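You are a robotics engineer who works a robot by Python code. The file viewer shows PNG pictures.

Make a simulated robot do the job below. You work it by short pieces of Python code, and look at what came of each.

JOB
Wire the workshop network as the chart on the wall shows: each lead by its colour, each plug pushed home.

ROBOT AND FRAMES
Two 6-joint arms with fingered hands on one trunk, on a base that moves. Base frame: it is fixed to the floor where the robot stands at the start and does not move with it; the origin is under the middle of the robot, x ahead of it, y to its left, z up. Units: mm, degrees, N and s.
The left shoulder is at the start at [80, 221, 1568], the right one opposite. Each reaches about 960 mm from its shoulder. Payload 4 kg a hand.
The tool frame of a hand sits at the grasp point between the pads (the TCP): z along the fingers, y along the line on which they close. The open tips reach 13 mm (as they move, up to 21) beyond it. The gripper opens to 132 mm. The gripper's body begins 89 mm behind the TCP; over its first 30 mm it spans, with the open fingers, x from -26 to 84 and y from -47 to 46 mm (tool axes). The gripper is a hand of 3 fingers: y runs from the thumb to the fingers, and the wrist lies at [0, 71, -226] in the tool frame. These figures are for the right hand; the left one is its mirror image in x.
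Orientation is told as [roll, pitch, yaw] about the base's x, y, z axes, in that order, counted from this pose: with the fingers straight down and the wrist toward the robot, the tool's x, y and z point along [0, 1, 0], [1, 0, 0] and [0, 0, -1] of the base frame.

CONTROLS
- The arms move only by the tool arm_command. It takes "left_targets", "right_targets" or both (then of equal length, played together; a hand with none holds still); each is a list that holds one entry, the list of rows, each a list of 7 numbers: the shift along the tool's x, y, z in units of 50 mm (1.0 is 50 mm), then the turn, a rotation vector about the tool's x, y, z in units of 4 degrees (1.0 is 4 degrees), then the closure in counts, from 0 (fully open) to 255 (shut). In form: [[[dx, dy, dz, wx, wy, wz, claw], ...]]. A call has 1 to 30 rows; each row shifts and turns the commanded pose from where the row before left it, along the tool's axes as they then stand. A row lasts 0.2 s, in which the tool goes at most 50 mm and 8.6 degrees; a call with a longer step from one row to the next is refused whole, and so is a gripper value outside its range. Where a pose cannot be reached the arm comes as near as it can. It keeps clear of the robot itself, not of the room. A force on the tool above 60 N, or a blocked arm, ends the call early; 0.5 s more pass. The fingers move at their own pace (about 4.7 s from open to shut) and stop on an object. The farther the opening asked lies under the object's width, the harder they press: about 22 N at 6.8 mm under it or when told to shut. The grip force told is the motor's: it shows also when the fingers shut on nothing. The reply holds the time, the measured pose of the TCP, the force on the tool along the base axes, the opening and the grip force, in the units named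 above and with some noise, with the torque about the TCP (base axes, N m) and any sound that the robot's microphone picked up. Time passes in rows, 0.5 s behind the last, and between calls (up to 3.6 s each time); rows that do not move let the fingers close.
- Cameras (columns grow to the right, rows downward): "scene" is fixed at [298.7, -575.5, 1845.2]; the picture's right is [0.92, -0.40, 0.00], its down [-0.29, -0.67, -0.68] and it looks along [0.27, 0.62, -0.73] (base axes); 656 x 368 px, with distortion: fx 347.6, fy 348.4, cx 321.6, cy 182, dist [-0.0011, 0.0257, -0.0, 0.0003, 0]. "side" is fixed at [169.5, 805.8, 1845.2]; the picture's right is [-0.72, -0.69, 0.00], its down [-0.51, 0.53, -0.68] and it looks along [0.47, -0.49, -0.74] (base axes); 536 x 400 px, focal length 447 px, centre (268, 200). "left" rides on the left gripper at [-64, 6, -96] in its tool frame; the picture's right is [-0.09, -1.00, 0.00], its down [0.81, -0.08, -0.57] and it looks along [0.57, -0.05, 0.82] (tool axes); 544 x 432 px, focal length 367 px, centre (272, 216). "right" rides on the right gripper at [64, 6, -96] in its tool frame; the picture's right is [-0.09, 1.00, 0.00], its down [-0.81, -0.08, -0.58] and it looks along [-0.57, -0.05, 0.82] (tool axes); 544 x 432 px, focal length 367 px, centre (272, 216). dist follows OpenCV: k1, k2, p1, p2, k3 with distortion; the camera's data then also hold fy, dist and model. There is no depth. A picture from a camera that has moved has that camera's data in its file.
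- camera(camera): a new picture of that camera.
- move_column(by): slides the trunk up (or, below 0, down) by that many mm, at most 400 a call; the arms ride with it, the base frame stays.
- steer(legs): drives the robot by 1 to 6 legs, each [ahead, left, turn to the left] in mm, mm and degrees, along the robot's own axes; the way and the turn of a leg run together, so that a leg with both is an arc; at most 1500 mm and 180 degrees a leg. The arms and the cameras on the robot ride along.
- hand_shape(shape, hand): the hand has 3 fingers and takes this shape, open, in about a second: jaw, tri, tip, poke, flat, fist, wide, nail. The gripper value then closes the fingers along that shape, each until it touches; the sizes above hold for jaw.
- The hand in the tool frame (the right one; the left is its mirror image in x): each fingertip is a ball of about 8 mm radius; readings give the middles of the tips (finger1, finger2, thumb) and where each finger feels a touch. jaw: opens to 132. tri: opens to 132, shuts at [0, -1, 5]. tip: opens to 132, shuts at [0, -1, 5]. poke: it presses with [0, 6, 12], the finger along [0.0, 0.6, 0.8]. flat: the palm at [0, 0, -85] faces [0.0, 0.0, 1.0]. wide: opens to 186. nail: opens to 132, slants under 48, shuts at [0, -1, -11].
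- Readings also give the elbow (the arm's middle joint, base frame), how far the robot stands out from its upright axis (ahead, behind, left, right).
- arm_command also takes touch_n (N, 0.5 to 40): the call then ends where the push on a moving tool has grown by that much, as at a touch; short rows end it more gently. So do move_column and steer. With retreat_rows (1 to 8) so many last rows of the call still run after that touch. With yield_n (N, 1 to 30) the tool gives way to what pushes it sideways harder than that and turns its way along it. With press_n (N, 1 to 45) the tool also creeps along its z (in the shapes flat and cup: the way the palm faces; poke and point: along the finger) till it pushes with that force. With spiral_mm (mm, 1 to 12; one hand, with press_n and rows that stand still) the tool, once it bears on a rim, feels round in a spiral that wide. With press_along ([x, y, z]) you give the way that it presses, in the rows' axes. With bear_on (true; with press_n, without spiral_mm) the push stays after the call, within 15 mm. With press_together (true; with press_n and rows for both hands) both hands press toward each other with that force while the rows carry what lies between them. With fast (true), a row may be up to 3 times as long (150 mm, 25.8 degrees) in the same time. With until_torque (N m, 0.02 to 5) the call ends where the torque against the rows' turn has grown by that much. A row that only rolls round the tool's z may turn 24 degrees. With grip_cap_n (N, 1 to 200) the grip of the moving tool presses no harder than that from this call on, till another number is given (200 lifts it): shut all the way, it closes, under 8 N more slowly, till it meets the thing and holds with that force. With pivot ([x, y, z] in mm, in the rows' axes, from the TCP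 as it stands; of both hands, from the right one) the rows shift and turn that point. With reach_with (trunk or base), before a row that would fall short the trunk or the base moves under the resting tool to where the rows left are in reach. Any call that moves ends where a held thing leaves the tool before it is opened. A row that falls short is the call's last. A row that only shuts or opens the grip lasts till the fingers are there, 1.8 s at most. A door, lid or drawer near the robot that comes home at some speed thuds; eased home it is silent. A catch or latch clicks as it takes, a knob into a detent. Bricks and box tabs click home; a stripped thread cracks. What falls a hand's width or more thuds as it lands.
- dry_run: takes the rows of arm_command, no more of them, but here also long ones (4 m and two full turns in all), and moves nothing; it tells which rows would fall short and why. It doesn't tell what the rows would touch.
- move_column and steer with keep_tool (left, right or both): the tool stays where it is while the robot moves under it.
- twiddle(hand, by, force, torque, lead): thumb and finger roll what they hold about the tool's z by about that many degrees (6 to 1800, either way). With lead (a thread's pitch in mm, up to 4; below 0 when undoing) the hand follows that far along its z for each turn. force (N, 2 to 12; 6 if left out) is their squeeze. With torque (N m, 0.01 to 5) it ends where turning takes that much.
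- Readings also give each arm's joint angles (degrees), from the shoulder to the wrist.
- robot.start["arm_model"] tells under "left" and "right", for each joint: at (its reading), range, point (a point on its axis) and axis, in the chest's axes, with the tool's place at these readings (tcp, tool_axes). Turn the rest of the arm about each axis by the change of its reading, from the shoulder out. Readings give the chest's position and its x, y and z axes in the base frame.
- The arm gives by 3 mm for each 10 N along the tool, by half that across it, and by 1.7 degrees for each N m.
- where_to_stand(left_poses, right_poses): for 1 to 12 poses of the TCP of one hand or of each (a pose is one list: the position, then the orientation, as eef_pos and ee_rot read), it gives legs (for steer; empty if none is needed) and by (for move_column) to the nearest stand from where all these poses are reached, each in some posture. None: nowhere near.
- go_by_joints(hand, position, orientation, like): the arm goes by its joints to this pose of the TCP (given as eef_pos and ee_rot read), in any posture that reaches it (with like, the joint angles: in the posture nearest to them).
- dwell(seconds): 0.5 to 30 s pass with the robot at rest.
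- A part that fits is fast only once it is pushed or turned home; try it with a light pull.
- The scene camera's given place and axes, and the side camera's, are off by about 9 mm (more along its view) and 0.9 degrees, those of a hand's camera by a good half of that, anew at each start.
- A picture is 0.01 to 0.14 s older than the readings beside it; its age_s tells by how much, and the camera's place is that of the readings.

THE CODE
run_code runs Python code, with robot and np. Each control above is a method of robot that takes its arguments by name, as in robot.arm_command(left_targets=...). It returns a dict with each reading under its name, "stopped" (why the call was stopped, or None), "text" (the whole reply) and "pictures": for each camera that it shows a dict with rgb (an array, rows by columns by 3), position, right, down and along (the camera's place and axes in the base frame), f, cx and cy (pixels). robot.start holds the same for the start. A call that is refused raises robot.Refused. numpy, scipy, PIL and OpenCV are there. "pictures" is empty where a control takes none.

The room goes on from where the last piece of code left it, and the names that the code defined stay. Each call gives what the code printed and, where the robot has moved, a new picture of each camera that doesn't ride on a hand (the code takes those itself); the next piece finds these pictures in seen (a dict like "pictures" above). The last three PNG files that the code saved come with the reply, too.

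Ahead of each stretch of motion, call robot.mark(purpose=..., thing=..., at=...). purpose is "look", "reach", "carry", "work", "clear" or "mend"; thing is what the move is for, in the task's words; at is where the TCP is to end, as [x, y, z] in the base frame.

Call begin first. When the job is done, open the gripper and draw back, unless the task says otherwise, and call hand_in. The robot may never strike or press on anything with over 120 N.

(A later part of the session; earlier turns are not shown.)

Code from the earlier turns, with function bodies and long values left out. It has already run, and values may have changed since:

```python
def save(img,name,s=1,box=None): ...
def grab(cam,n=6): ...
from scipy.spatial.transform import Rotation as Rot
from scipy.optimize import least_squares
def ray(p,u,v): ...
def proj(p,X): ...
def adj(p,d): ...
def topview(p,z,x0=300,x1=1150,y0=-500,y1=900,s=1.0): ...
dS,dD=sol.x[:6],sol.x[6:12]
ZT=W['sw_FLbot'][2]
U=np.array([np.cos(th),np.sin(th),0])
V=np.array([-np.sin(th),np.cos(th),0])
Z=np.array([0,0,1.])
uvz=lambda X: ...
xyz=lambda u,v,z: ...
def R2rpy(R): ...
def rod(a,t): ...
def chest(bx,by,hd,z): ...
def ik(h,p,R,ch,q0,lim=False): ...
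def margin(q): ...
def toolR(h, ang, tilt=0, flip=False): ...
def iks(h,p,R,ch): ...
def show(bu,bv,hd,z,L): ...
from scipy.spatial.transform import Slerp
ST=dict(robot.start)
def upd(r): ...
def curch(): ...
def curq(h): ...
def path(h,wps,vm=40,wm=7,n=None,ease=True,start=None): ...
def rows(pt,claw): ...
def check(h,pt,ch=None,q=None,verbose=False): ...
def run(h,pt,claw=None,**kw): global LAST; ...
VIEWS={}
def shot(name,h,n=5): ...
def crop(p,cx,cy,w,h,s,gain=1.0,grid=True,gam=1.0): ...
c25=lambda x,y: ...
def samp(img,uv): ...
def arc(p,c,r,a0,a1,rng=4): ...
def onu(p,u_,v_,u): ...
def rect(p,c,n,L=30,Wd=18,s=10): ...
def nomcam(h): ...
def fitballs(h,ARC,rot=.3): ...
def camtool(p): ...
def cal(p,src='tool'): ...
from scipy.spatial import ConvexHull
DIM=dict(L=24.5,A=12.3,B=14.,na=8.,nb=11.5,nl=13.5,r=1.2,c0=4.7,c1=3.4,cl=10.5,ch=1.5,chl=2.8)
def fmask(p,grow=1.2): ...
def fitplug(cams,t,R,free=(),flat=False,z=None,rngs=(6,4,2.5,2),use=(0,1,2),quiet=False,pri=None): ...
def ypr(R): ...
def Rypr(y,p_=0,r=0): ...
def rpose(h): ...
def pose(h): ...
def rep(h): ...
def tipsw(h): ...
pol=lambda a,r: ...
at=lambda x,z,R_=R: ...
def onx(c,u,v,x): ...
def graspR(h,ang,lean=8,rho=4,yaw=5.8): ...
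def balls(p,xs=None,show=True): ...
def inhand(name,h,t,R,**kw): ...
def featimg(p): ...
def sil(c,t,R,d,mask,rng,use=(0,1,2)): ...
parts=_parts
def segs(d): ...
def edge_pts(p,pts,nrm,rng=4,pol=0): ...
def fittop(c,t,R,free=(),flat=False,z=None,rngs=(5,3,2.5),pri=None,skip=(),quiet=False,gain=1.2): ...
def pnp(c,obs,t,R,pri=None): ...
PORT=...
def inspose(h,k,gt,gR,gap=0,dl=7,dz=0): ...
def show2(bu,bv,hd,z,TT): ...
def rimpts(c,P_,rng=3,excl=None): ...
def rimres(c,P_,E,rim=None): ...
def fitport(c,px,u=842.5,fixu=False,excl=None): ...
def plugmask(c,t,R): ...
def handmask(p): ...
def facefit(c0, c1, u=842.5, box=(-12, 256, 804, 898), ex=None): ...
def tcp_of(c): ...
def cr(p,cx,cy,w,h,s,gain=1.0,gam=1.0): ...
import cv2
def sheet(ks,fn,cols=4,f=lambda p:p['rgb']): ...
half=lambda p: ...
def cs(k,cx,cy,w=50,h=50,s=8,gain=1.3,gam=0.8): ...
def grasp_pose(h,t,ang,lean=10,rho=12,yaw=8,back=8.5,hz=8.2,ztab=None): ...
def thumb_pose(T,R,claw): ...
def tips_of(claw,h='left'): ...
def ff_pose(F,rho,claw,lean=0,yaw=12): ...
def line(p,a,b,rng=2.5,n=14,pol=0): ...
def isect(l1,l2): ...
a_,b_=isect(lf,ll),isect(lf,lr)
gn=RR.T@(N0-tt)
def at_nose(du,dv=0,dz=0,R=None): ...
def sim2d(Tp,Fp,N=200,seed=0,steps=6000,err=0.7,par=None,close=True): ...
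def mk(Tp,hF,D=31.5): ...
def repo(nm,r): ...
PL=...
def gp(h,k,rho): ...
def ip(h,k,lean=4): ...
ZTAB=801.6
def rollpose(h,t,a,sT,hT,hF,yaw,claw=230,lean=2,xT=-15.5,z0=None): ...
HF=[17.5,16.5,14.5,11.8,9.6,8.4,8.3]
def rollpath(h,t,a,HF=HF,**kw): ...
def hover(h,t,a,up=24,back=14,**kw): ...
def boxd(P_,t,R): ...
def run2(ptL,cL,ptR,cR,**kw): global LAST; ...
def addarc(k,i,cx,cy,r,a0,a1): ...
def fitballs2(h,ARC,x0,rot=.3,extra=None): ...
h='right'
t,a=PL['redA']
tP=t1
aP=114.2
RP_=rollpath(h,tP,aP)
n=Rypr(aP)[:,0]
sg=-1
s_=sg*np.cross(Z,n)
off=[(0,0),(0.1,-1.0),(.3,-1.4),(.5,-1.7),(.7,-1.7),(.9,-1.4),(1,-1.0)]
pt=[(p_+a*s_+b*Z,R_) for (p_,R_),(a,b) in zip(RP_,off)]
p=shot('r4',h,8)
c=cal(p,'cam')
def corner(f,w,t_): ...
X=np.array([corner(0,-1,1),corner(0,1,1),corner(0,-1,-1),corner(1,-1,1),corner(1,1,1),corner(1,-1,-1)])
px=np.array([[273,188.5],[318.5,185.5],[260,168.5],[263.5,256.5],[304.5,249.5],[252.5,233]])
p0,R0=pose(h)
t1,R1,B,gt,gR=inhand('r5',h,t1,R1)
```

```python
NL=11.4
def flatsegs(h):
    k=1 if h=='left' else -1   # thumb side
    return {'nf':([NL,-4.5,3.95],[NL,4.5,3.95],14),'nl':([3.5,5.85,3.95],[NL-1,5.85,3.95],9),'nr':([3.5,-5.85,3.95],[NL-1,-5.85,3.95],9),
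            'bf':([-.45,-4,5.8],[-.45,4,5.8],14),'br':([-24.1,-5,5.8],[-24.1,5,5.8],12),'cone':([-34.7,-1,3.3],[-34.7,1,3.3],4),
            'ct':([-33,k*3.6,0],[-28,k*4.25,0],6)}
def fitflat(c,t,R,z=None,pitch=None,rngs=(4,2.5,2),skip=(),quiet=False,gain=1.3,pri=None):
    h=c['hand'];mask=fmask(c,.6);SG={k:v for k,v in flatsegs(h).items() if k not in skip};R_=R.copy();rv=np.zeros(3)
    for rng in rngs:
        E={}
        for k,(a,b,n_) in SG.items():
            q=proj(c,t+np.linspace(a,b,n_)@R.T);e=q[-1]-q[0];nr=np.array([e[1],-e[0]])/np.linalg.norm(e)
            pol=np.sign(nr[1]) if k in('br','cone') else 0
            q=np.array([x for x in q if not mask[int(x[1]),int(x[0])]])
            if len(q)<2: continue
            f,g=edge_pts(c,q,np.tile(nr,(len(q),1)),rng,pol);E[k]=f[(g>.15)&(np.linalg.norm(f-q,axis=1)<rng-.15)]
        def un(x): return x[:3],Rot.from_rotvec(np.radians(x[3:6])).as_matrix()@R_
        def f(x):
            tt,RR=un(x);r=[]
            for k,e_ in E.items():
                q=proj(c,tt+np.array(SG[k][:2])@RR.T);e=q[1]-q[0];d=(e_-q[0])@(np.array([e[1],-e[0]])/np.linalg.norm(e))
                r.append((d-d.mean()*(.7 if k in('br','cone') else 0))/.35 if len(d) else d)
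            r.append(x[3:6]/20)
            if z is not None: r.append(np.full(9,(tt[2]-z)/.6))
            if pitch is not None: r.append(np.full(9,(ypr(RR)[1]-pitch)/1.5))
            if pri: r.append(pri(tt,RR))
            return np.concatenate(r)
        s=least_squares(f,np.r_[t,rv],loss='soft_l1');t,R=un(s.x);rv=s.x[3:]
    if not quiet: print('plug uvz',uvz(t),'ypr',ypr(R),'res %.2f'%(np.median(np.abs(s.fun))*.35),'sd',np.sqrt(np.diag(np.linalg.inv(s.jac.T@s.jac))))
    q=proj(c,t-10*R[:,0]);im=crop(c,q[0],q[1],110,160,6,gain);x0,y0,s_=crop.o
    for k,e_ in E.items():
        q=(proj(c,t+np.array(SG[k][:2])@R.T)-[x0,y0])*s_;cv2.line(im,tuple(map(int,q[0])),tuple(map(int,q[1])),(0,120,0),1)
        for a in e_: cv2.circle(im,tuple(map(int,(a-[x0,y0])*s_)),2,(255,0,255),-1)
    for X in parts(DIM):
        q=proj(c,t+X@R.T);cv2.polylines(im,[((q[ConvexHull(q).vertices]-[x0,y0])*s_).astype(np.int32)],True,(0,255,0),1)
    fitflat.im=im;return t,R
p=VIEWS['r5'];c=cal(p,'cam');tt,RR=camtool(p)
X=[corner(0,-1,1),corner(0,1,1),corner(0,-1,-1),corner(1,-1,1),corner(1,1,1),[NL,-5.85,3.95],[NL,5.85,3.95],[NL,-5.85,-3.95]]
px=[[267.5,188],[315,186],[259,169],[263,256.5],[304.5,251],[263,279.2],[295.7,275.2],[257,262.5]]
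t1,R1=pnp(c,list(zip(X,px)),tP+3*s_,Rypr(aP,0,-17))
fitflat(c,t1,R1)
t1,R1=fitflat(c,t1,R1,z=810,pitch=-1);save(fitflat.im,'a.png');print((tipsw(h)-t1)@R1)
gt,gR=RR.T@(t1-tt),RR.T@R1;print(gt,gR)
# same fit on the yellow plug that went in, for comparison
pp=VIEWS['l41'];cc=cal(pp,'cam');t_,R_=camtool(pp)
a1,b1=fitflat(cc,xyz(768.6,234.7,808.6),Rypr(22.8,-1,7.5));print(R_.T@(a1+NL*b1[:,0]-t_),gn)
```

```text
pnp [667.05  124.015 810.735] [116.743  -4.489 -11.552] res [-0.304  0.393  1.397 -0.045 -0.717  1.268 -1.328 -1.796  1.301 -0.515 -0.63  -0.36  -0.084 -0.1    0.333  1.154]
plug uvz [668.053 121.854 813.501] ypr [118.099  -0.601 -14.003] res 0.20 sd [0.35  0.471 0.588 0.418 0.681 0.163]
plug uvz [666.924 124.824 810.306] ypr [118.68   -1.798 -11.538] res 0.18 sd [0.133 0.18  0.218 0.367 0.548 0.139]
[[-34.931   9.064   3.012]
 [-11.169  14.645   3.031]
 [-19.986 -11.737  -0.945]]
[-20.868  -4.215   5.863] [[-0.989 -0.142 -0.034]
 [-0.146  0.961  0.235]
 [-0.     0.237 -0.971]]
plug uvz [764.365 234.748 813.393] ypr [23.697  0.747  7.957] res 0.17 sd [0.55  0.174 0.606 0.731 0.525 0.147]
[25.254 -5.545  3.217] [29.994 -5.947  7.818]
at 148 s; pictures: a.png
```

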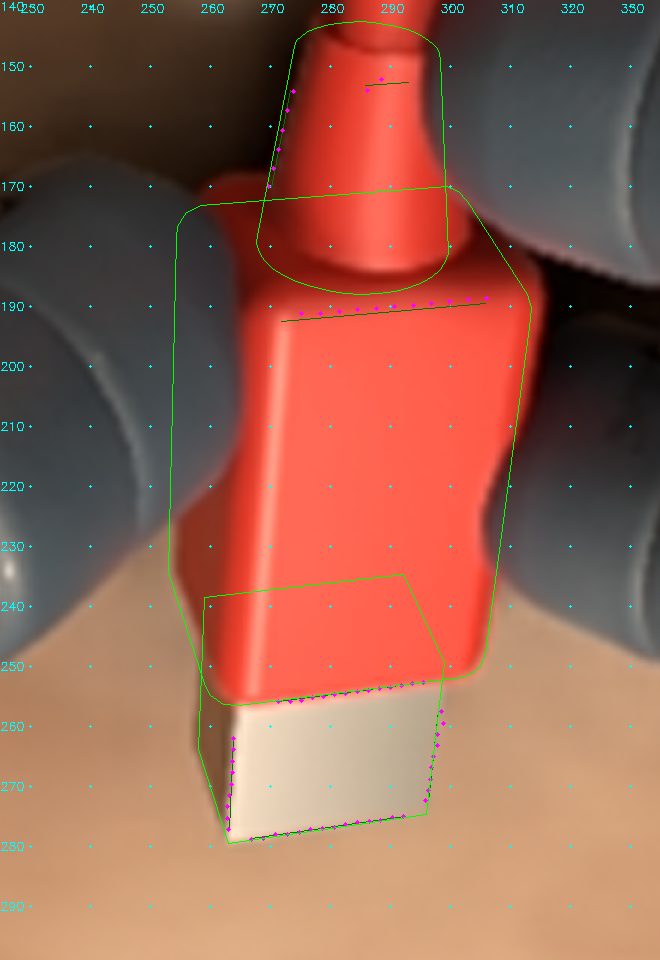

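```python
Rk=Rypr(22.9,-0.9,8.0);Nk=t_+R_@gn
def onplug(c,px,N,R,hz):
    o,d=ray(c,*px);k=((N+hz*R[:,2]-o)@R[:,2])/(d@R[:,2]);return (o+k*d-N)@R
for nm,px_,hz in [('front',(277,262.2),5.85),('rear top',(270,197.6),5.85),('rear bottom',(293,181.5),-5.85),('cone',(271,163.7),3.4),('cone base',(272,197.3),4.8),('left edge',(249.5,215),5.0),('right rear',(299.3,188),-5),('right front',(302,244),-5),('nl',a_,4),('nr',b_,4),('cone side',(282,165),0),('cone side2',(288,188),0)]:
    print(nm,onplug(cc,px_,Nk,Rk,hz))
```

```text
front [-11.807  -0.322   5.85 ]
rear top [-37.95   -0.189   5.85 ]
rear bottom [-36.927   5.49   -5.85 ]
cone [-48.135   0.716   3.4  ]
cone base [-37.408   0.21    4.8  ]
left edge [-30.838  -7.727   5.   ]
right rear [-34.951   7.547  -5.   ]
right front [-11.326   7.292  -5.   ]
nl [-0.077 -5.942  4.   ]
nr [-0.028  6.021  4.   ]
cone side [-45.949   3.347   0.   ]
cone side2 [-37.887   4.616   0.   ]
at 148 s; pictures: none, as the robot has not moved
```

```python
DIM.update(L=26.0,cl=10.7,B=15.5,nb=11.9,A=12.5,r=1.4)
def flatsegs(h):
    k=1 if h=='left' else -1   # thumb side
    return {'nf':([NL,-4.5,3.95],[NL,4.5,3.95],14),'nl':([3.5,5.97,3.95],[NL-1,5.97,3.95],9),'nr':([3.5,-5.97,3.95],[NL-1,-5.97,3.95],9),
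            'bf':([-.4,-4,5.85],[-.4,4,5.85],14),'br':([-26.3,-5,5.85],[-26.3,5,5.85],12),'cone':([-36.7,-1,3.4],[-36.7,1,3.4],4),
            'ct':([-35,k*3.45,0],[-29.5,k*4.2,0],6)}
a1,b1=fitflat(cc,xyz(768.6,234.7,808.6),Rypr(22.8,-1,7.5));print(R_.T@(a1+NL*b1[:,0]-t_),gn)
fitflat(c,t1,R1)
t1,R1=fitflat(c,t1,R1,z=809.3,pitch=-1);save(fitflat.im,'a.png');print((tipsw(h)-t1)@R1)
gt,gR=RR.T@(t1-tt),RR.T@R1;print(gt,gR)
def prepose(h,P_,gt,gR,du):
    R=Rypr(15.7)@gR.T;return P_+(du-NL)*U-R@gt,R
for k in PORT: PORT[k][2]=849.4
p1,R1_=prepose(h,PORT['NET'],gt,gR,-8)
p0,R0=pose(h);SL=Slerp([0,1],Rot.from_matrix([R0,R1_]))
pt=path(h,[(p0+32*Z+10*U-14*V,SL(.06).as_matrix()),(xyz(725,-100,885),SL(.5).as_matrix()),(p1-34*U+22*V+6*Z,SL(.96).as_matrix()),(p1,R1_)],vm=34,wm=7)
Q=check(h,pt);print(np.round([uvz(x[0]) for x in pt]))
```

```text
plug uvz [769.557 234.864 807.95 ] ypr [23.015 -1.397  6.314] res 0.18 sd [0.664 0.205 0.722 0.834 0.625 0.185]
[30.442 -5.885  8.242] [29.994 -5.947  7.818]
plug uvz [666.31  126.485 808.515] ypr [118.613  -2.292 -11.513] res 0.19 sd [0.328 0.447 0.556 0.454 0.713 0.15 ]
plug uvz [666.566 125.78  809.272] ypr [118.539  -1.649 -11.862] res 0.19 sd [0.117 0.153 0.185 0.418 0.588 0.129]
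[[-35.939   8.629   3.968]
 [-12.188  14.254   4.092]
 [-20.942 -12.121  -0.062]]
[-21.851  -4.266   6.933] [[-0.989 -0.143 -0.038]
 [-0.148  0.959  0.24 ]
 [ 0.002  0.243 -0.97 ]]
right rows 19 maxstep 37 min margin 15.1 err 0.0 end [  19.   21.   85.  -22.  -92. -120.] max dq [5. 4. 6. 2. 4. 4.]
[[ 671.  104.  816.]
 [ 674.  100.  828.]
 [ 681.   90.  847.]
 [ 689.   71.  858.]
 [ 696.   47.  866.]
 [ 703.   18.  873.]
 [ 709.  -13.  879.]
 [ 715.  -46.  883.]
 [ 721.  -78.  885.]
 [ 727. -109.  885.]
 [ 730. -143.  884.]
 [ 732. -179.  882.]
 [ 734. -216.  880.]
 [ 735. -253.  877.]
 [ 739. -288.  873.]
 [ 745. -320.  869.]
 [ 755. -347.  866.]
 [ 770. -368.  862.]
 [ 790. -381.  858.]
 [ 801. -387.  856.]]
at 148 s; pictures: a.png
```

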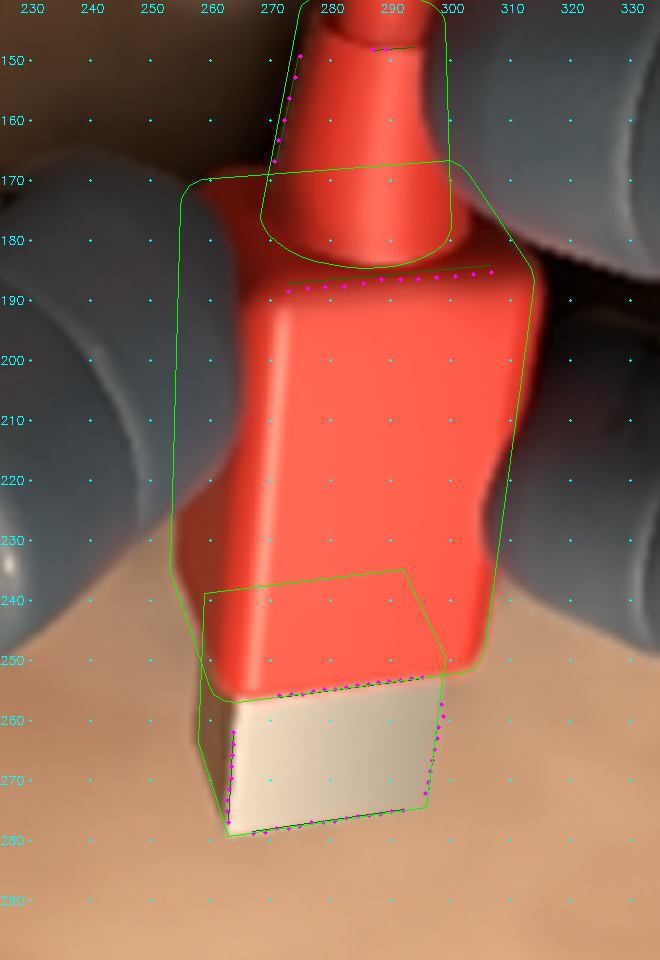

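```python
gR=rod(np.array([0,0,1.]),np.radians(0.8))@gR;print(gR[:,0])
p1,R1_=prepose(h,PORT['NET'],gt,gR,-8)
SL=Slerp([0,1],Rot.from_matrix([R0,R1_]))
pt=path(h,[(p0+32*Z+14*U-4*V,SL(.10).as_matrix()),(xyz(735,0,875),SL(.55).as_matrix()),(xyz(745,-200,878),SL(.88).as_matrix()),(p1-34*U+22*V+6*Z,SL(.98).as_matrix()),(p1,R1_)],vm=34,wm=7.5)
Q=check(h,pt)
robot.mark(purpose='carry',thing='red plug to access point NET',at=p1.tolist())
run(h,pt,255)
p=shot('r6',h,8);c=cal(p,'cam');tt,RR=camtool(p)
t1,R1=fitflat(c,tt+RR@gt,RR@gR);print(RR.T@(t1-tt),RR.T@R1)
save(fitflat.im,'a.png');save(crop(p,276,280,90,70,12,1.6,gam=.7),'b.png')
```

```text
[-0.987 -0.162  0.002]
right rows 22 maxstep 37 min margin 14.0 err 0.0 end [  19.   21.   85.  -22.  -91. -121.] max dq [5. 3. 6. 3. 4. 6.]
t 152.9 stopped None | uvz [ 800.32  -388.958  856.568] read [ 801.384 -388.447  856.7  ] rpy [ -2.437 -13.805 115.524] F(uvz) [-0.105 -1.113  0.3  ] w 7.4 g 15.9 tips [[12.3, 10.3, 5.1], [-12.0, 12.2, 6.4], [0.6, -12.8, 4.0]] q [  19.1   20.3   86.4  -21.7  -91.3 -121.2]
    right_touch [[11.9, 5.4, 5.8], [-10.9, 6.6, 3.9], [-1.1, -7.8, 6.9]]
plug uvz [ 822.24  -387.966  850.138] ypr [15.634 -1.747 -1.71 ] res 0.11 sd [0.538 0.402 0.637 0.694 0.4   0.147]
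[-21.511  -4.217   6.505] [[-0.987 -0.161 -0.016]
 [-0.159  0.949  0.272]
 [-0.029  0.271 -0.962]]
at 153 s; pictures: scene, side, a.png, b.png
```

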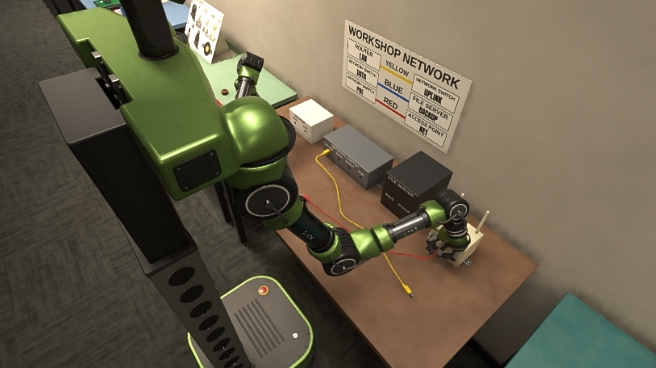

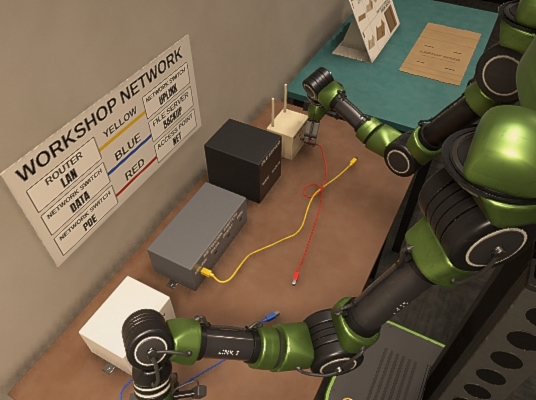

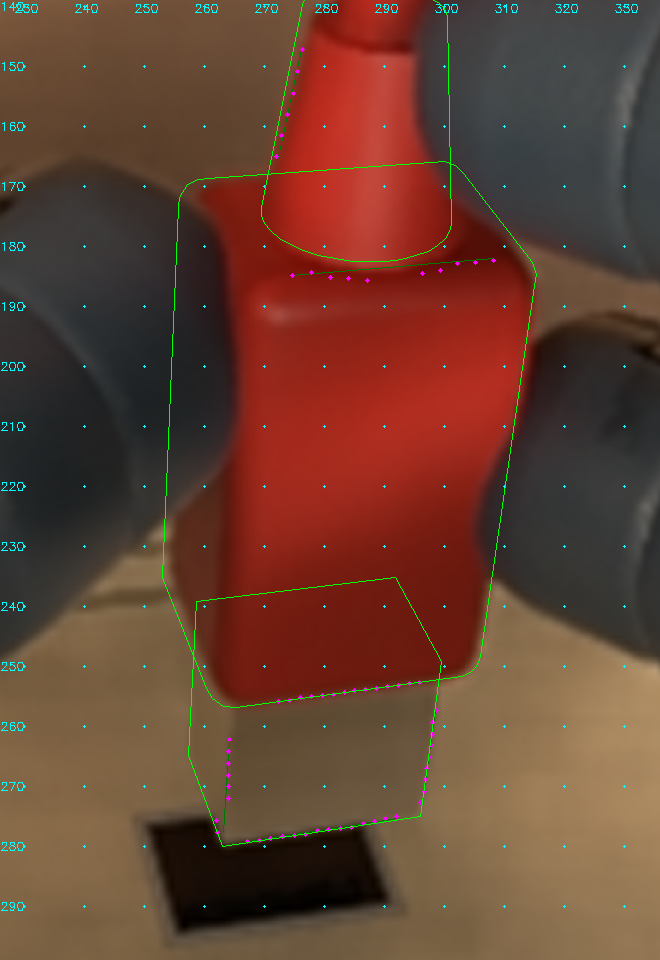

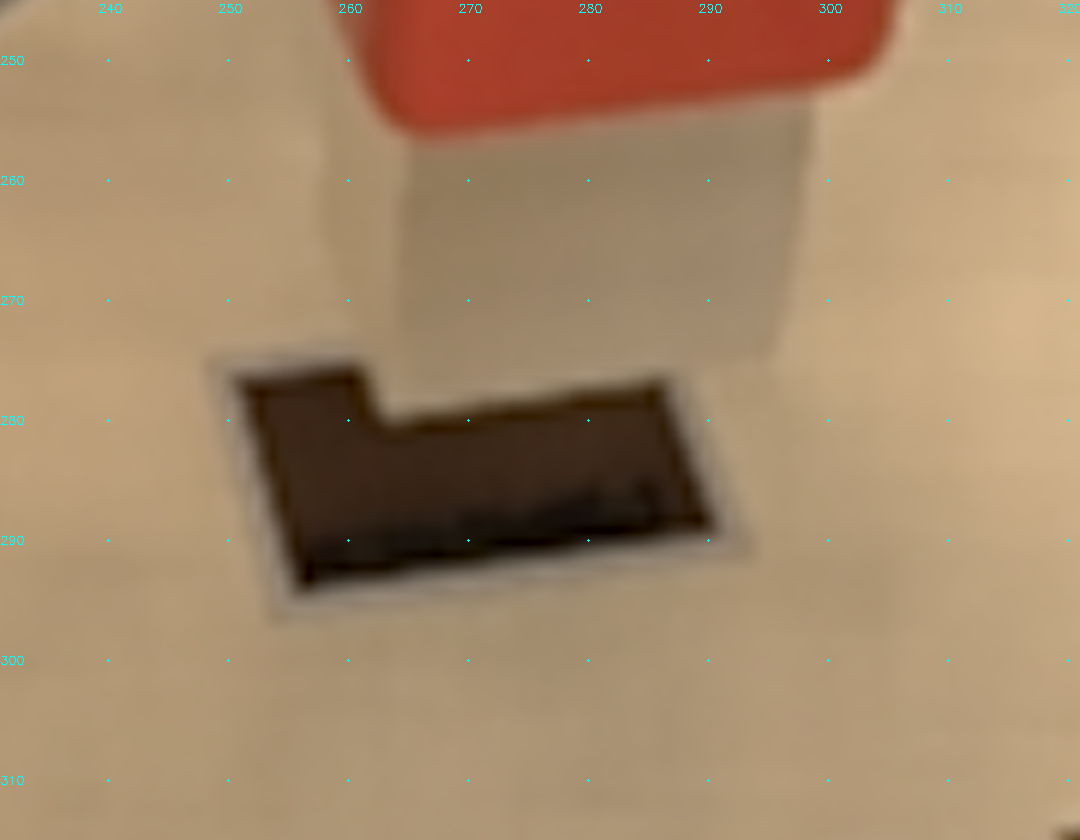

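```python
def align(c,top,nose,mir,u=842.5,half=4.55,g=None):
    """top: the port's two top corners (px); nose: its two top front corners; mir: a point on the near edge of its mirror image"""
    A_,B2=[uvz(onu(c,*x,u)) for x in top];P0=(A_+B2)/2;P0[2]-=half
    if A_[1]>B2[1]: A_,B2=B2,A_
    tw0=np.degrees(np.arctan2(B2[2]-A_[2],B2[1]-A_[1]))
    def nz(g):
        a,b=sorted([uvz(onu(c,*x,u-g)) for x in nose],key=lambda x:x[1]);return a,b,(a+b)/2
    if g is None: g=least_squares(lambda x:uvz(onu(c,*mir,u+x[0]))[2]-(nz(x[0])[2][2]-7.9),[6.]).x[0]
    a,b,m=nz(g);tw=np.degrees(np.arctan2(b[2]-a[2],b[1]-a[1]));m[2]-=3.95
    print('port',P0,'w %.2f tilt %.1f'%(B2[1]-A_[1],tw0),'| g %.2f nose w %.2f twist %.1f'%(g,b[1]-a[1],tw),'off',m-P0)
    return xyz(*P0),xyz(*m),tw,tw0
lt=line(p,(259,294.2),(288,289.8),2);ll=line(p,(250.8,278.5),(255,292.5),2);lr=line(p,(287,279),(290.3,287.5),2)
top=[isect(lt,ll),isect(lt,lr)];print(top)
p5=VIEWS['r5']
nf=line(p,(265,280),(285,276.7),2);nr_=line(p,(298.5,256),(296.2,272),2);nl_=line(p5,(264,259),(263,276),2)
print(line(p,(264,259),(263.3,268),2),line(p5,(264,259),(263.3,268),2),nr_,line(p5,(298.5,256),(296.2,272),2))
nose=[isect(nf,nl_),isect(nf,nr_)];print(nose)
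for x in (262,270,278): print(x,np.round((p['f32'][281:293,x-3:x+4,0]).mean(1)))
Pp,N0,tw,tw0=align(c,top,nose,(270.5,288))
print(RR.T@(N0-tt),gt+NL*gR[:,0],uvz(tt+RR@(gt+NL*gR[:,0])))
```

```text
[array([255.524, 294.426]), array([290.958, 289.445])]
(array([264.319, 263.552]), array([ 0.103, -0.995])) (array([263.878, 263.518]), array([-0.059,  0.998])) (array([297.711, 264.052]), array([ 0.148, -0.989])) (array([297.605, 264.037]), array([-0.18 ,  0.984]))
[array([262.677, 279.968]), array([296.06 , 275.077])]
262 [19. 20. 20. 20. 19. 18. 16. 14.  9.  8.  7. 11.]
270 [20. 20. 20. 19. 18. 16. 12.  8.  6.  5. 13. 42.]
278 [21. 21. 21. 19. 16. 11.  7.  5.  4. 15. 45. 67.]
port [ 842.5   -388.995  848.006] w 13.24 tilt 0.1 | g 6.72 nose w 12.28 twist -1.0 off [-6.716  1.796  0.368]
[-34.918  -6.148   8.419] [-33.1    -6.116   6.958] [ 833.984 -387.813  849.724]
at 153 s; pictures: none, as the robot has not moved
```

```python
Pp,N0,tw,tw0=align(c,top,nose,(270.5,287.4),u=840.7)
def enter(h,name,port,Pp,N0,tw,tt,RR,depth=2.6):
    gn=RR.T@(N0-tt);R1=rod(U,np.radians(-tw))@RR;g=(Pp-N0)@U
    at=lambda du:(Pp+du*U-R1@gn,R1)
    a=at(-min(3.6,g-.5));pt=[(tt,RR),((tt+a[0])/2+.15*((a[0]-tt)-((a[0]-tt)@U)*U),R1),a]+[at(x) for x in np.linspace(-2.4,depth,4)]
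    robot.mark(purpose='work',thing=port,at=at(NL)[0].tolist())
    run(h,pt,255,touch_n=5)
    p=shot(name,h,8);t2,R2=camtool(p);print('nose edge',uvz(t2+R2@gn-Pp))
    save(crop(p,278,262,80,64,13,1.8,gam=.75),'b.png');return gn
gn=enter(h,'r7','red plug into access point NET',Pp,N0,tw-tw0,tt,RR)
```

```text
port [ 840.7   -389.536  849.6  ] w 12.99 tilt 0.1 | g 6.51 nose w 12.06 twist -1.0 off [-6.509  1.792  0.291]
t 154.6 stopped None | uvz [ 809.701 -390.964  854.73 ] read [ 808.64 -389.24  856.1 ] rpy [ -2.346 -14.697 115.479] F(uvz) [-1.775  0.707  0.1  ] w 7.3 g 16.1 tips [[12.3, 10.3, 5.1], [-12.0, 12.2, 6.4], [0.6, -12.8, 4.0]] q [  19.4   21.9   83.9  -20.8  -91.  -121.1]
    right_touch [[12.2, 5.1, 6.2], [-11.5, 7.0, 4.2], [-0.9, -6.8, 6.1]]
nose edge [ 2.845 -0.125 -1.669]
at 155 s; pictures: scene, side, b.png
```

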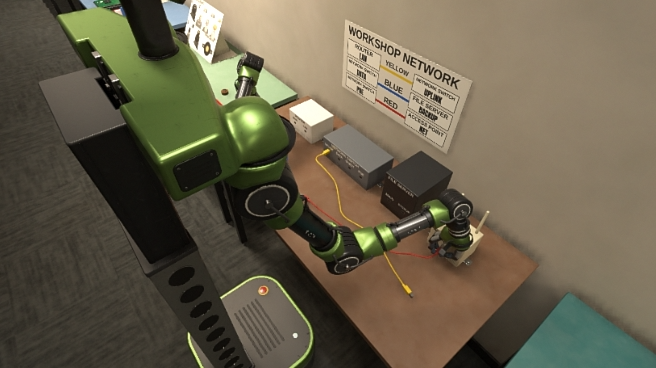

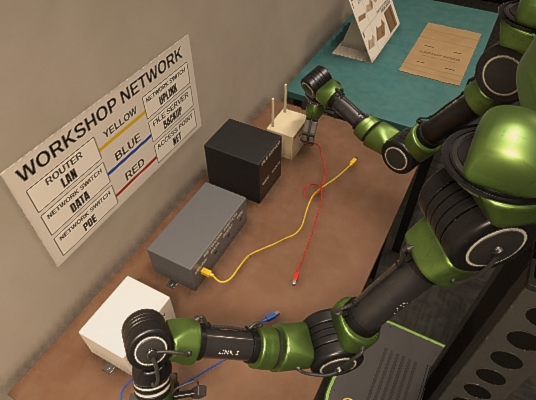

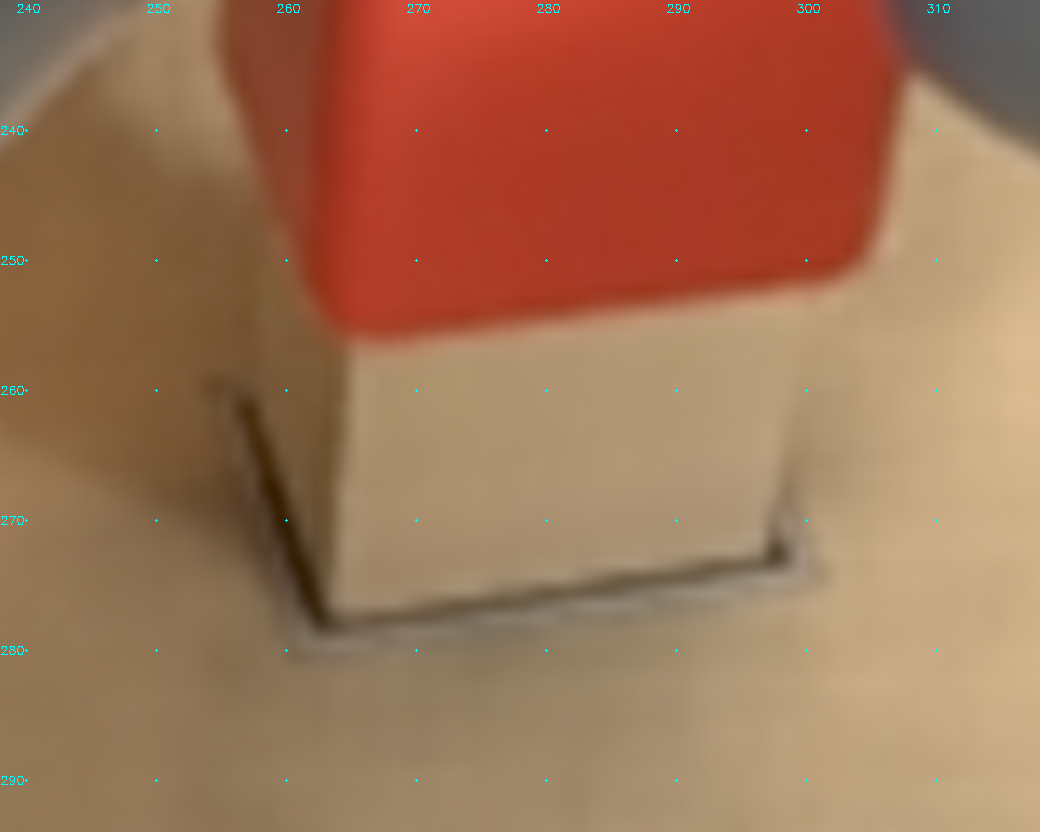

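```python
def push(h,name,dist=21,tn=25,cap=18):
    p0,R0=pose(h)
    run(h,[(p0+x*U,R0) for x in np.linspace(0,dist,int(np.ceil(dist/2.1))+1)],255,touch_n=tn,grip_cap_n=cap)
    p=shot(name,h,8);t2,R2=camtool(p);print('nose edge',uvz(t2+R2@gn-Pp))
    save(crop(p,278,235,130,130,7,1.8,gam=.75),'b.png')
push(h,'r8')
```

```text
t 156.9 stopped None | uvz [ 822.109 -390.804  857.019] read [ 821.245 -391.329  854.7  ] rpy [ -1.729 -14.979 115.117] F(uvz) [-22.797  -1.279   3.5  ] w 7.0 g 17.6 tips [[11.8, 12.0, 5.6], [-11.8, 12.7, 5.6], [0.3, -11.8, 4.6]] q [  18.8   24.7   79.1  -21.1  -90.2 -120.1]
    right_touch [[11.1, 7.2, 5.8], [-10.5, 7.0, 5.5], [-1.8, -7.1, 5.1]]
    heard snap
nose edge [15.18  -0.065  0.249]
at 157 s; pictures: scene, side, b.png
```

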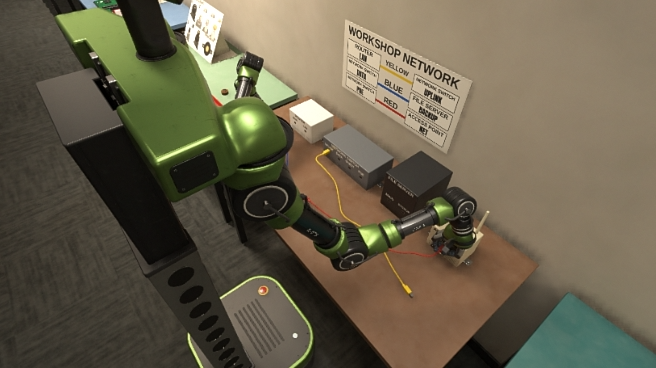

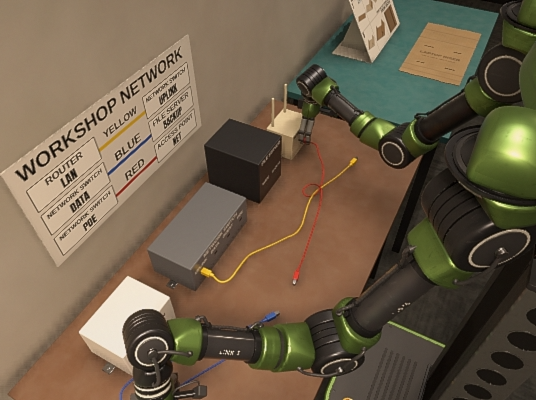

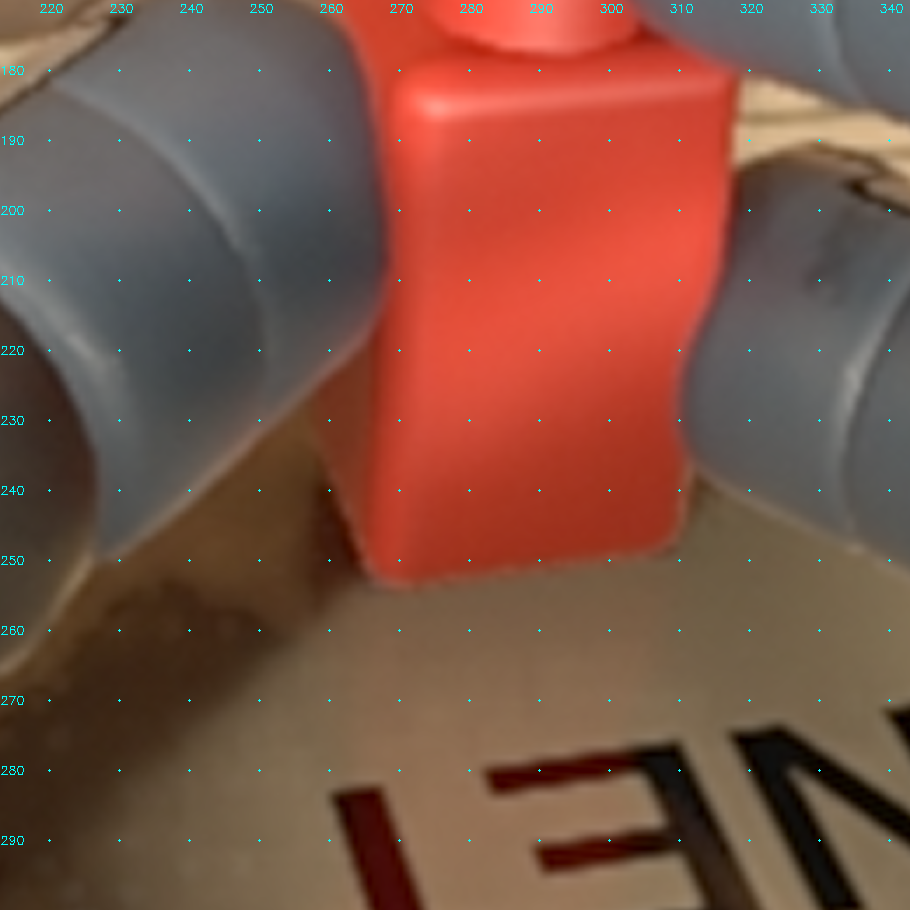

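```python
def pull(h,name,thing):
    p0,R0=pose(h);F=-np.array(ST[h+'_contact_force'])@U;d=(F+4.5)*.44
    robot.mark(purpose='work',thing=thing+': light pull',at=(p0-2*U).tolist())
    run(h,[(p0-x*d*U,R0) for x in (0,.4,.78,1)],255)
    p=shot(name,h,8);save(crop(p,278,235,130,130,7,1.8,gam=.75),'b.png')
pull(h,'r9','red plug in NET')
D2=grab('side',8);save(topview(adj(D2,dD),ZT+6,450,950,-330,520,1.6),'a.png')
```

```text
t 157.7 stopped None | uvz [ 820.633 -391.978  855.82 ] read [ 820.045 -390.057  855.9  ] rpy [ -2.327 -14.733 115.412] F(uvz) [-1.817 -2.398  0.3  ] w 7.1 g 17.9 tips [[11.8, 12.0, 5.6], [-11.8, 12.7, 5.6], [0.3, -11.8, 4.6]] q [  19.1   23.4   81.5  -20.9  -90.3 -120.3]
    right_touch [[11.3, 5.4, 5.5], [-11.2, 6.5, 5.3], [-1.2, -6.7, 5.2]]
at 158 s; pictures: scene, side, b.png, a.png
```

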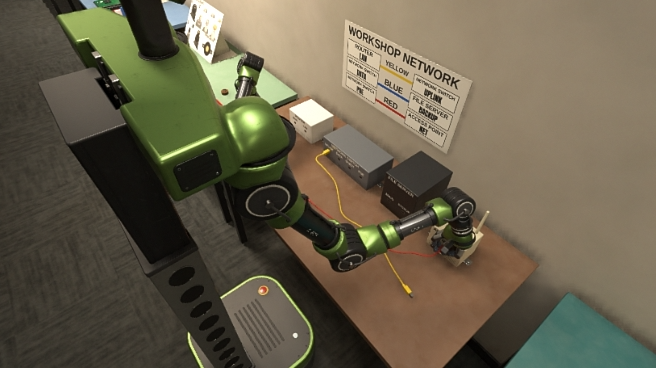

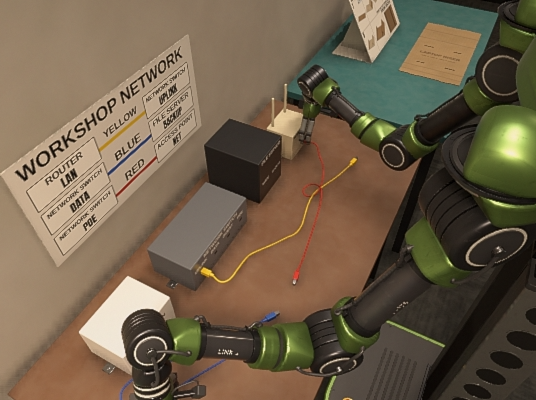

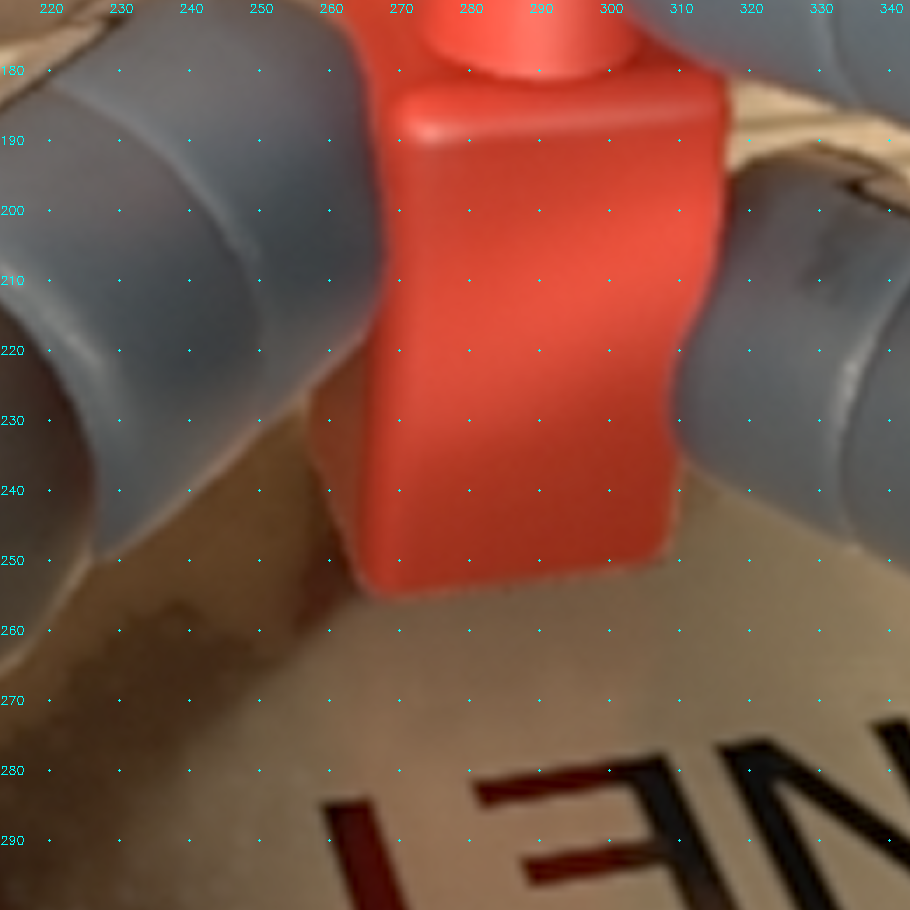

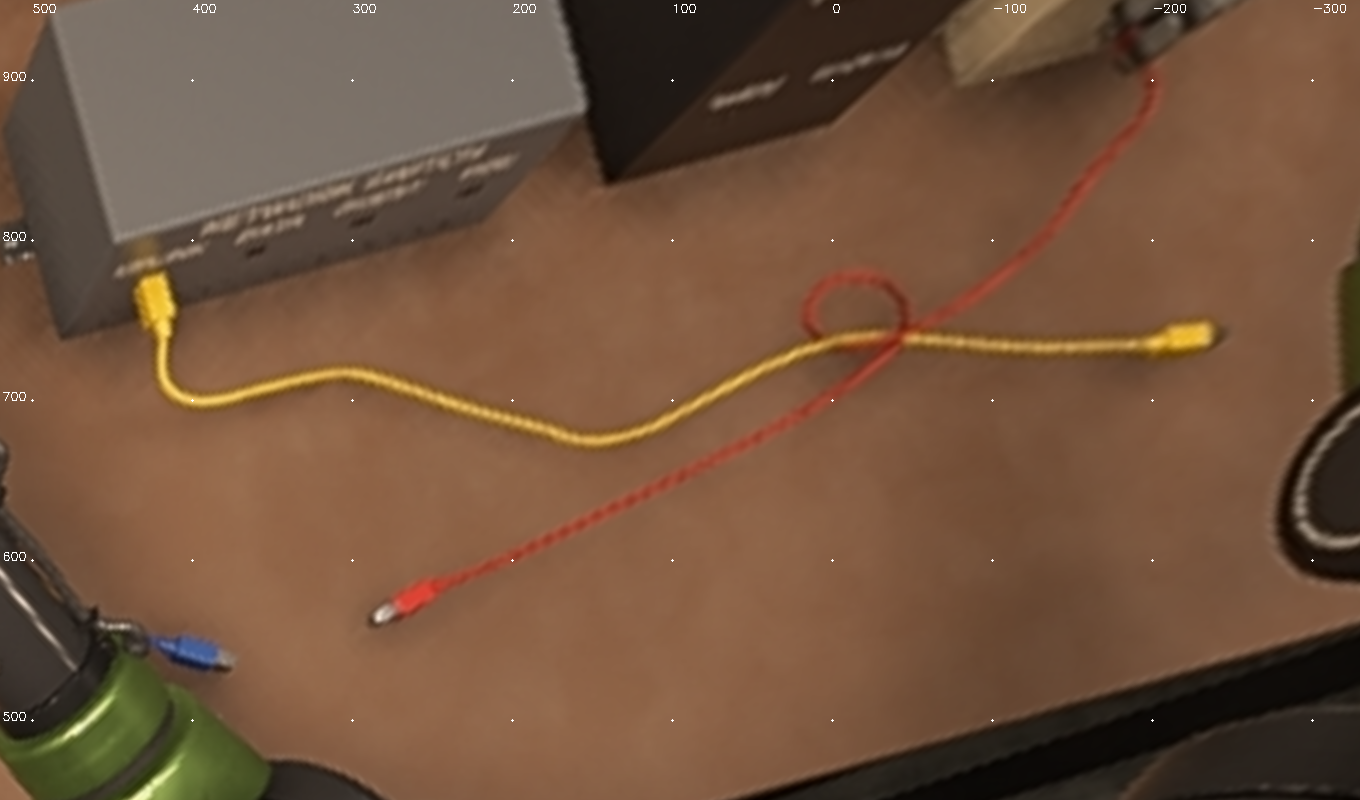

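```python
p0,R0=pose(h)
run(h,[(p0,R0),(p0-2*U,R0),(p0-3.5*U,R0)],255)
p=shot('r10',h,8);save(np.hstack([crop(VIEWS[k],285,250,80,100,7,1.8,gam=.75) for k in('r9','r10')]),'b.png')
def pull(h,name,thing):
    p0,R0=pose(h);F=-np.array(ST[h+'_contact_force'])@U;d=(F+4.5)*.56
    robot.mark(purpose='work',thing=thing+': light pull',at=(p0-2*U).tolist())
    run(h,[(p0-x*d*U,R0) for x in (0,.4,.78,1)],255)
    p=shot(name,h,8);save(crop(p,278,235,130,130,7,1.8,gam=.75),'b.png')
```

```text
t 158.5 stopped None | uvz [ 819.415 -391.176  856.419] read [ 819.392 -391.639  855.7  ] rpy [ -2.855 -14.702 115.479] F(uvz) [ 8.61  -2.628 -0.7  ] w 6.9 g 18.2 tips [[12.3, 10.5, 4.9], [-11.4, 11.2, 5.8], [0.3, -12.7, 3.6]] q [  19.1   22.9   82.5  -20.8  -90.3 -120.3]
    right_touch [[10.3, 6.3, 5.7], [-10.9, 7.7, 4.7], [-1.3, -7.1, 4.6]]
at 158 s; pictures: scene, side, b.png
```

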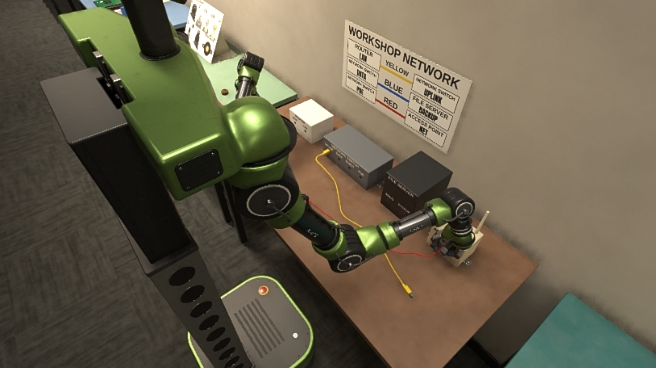

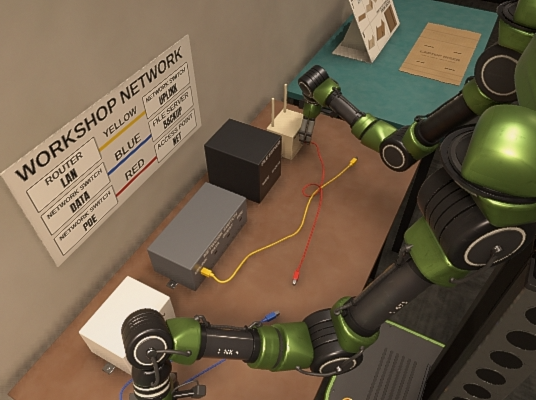

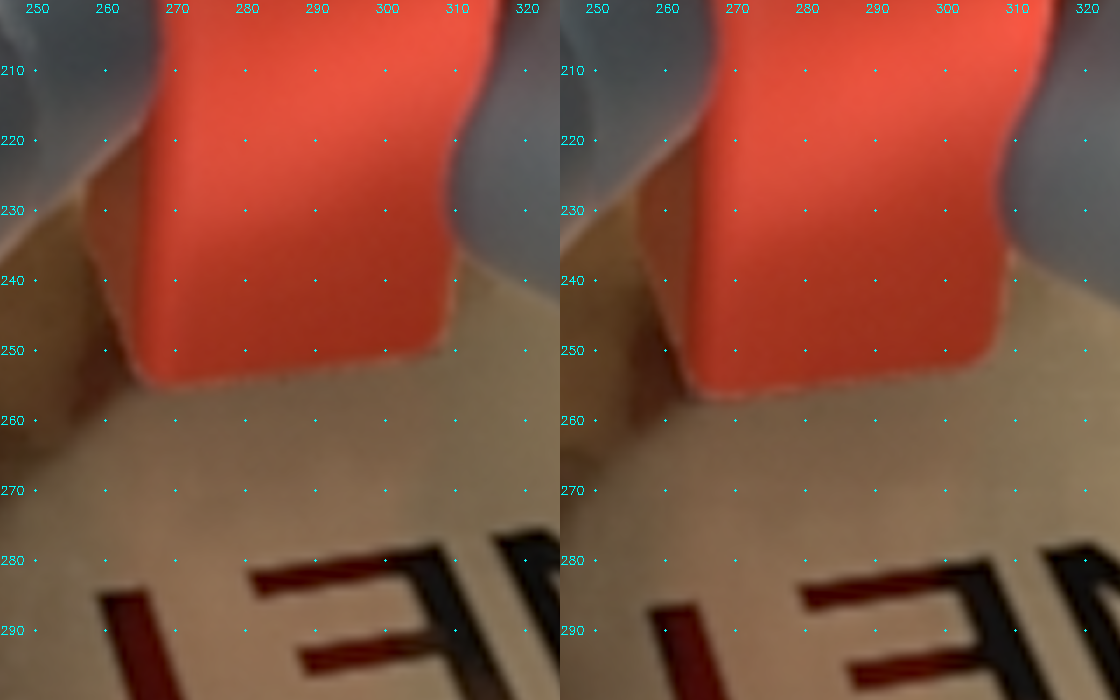

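```python
def pull(h,name,thing):
    p0,R0=pose(h);F=-np.array(ST[h+'_contact_force'])@U;d=(F+5)*.5
    robot.mark(purpose='work',thing=thing+': light pull',at=(p0-2*U).tolist())
    run(h,[(p0-x*d*U,R0) for x in (0,.4,.78,1)],255)
    p=shot(name,h,8);save(crop(p,278,235,130,130,7,1.8,gam=.75),'b.png')
TP=np.array([(.4,21.3),(3.2,20.3),(6.3,19),(9.1,16.9),(11.3,14.2),(12.8,11.2),(13.3,8.8)])
HF[:]=list(TP[:,1]-[2.5,3.3,3.9,4.6,4.4,2.8,0.5])
PL['redB']=(np.array([573,273,809.4]),117.)
ph,Rh_=hover(h,*PL['redB'])
p0,R0=pose(h);p0=p0-3.7*U+1*V
robot.mark(purpose='clear',thing='red plug in NET',at=(p0-14*U+24*Z).tolist())
run(h,[(p0,R0),(p0+2*U,R0),(p0+2*Z,R0),(p0-5*U+10*Z,R0),(p0-14*U+24*Z,R0)],190)
p=shot('r11',h,6);save(p['rgb'],'b.png',1.5)
p0,R0=pose(h);SL=Slerp([0,1],Rot.from_matrix([R0,Rh_]))
pt=path(h,[(xyz(755,-345,895),SL(.12).as_matrix()),(xyz(665,-110,885),SL(.62).as_matrix()),(ph,Rh_)],vm=42,wm=7.5)
check(h,pt)
robot.mark(purpose='reach',thing='other red plug',at=ph.tolist())
run(h,pt,190);print(uvz(ph))
p=shot('r12',h,8);c=cal(p,'cam');save(crop(p,272,190,200,200,4.5,1.2),'a.png')
```

```text
t 159.7 stopped None | uvz [ 801.318 -389.905  880.424] read [ 800.004 -390.033  880.1  ] rpy [ -2.672 -14.755 115.402] F(uvz) [-1.029 -0.334 -0.5  ] w 34.1 g 0.2 tips [[12.3, 25.2, 5.4], [-12.7, 25.6, 5.0], [-0.6, -26.0, 4.0]] q [  19.7   21.3   88.9  -20.7  -94.8 -122.8]
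right rows 16 maxstep 37 min margin 18.9 err 0.0 end [ -47.   -3.  113.  -19.  -72. -150.] max dq [6. 5. 7. 1. 3. 4.]
t 163.4 stopped None | uvz [622.393  76.141 852.981] read [624.036  76.697 852.1  ] rpy [  -2.264    2.075 -146.999] F(uvz) [-0.376  1.248 -0.3  ] w 34.0 g 0.0 tips [[12.3, 25.2, 5.4], [-12.7, 25.6, 5.0], [-0.6, -26.0, 4.0]] q [ -46.8   -3.7  113.7  -18.7  -72.1 -150. ]
[622.94   75.362 850.335]
at 163 s; pictures: scene, side, b.png, a.png
```

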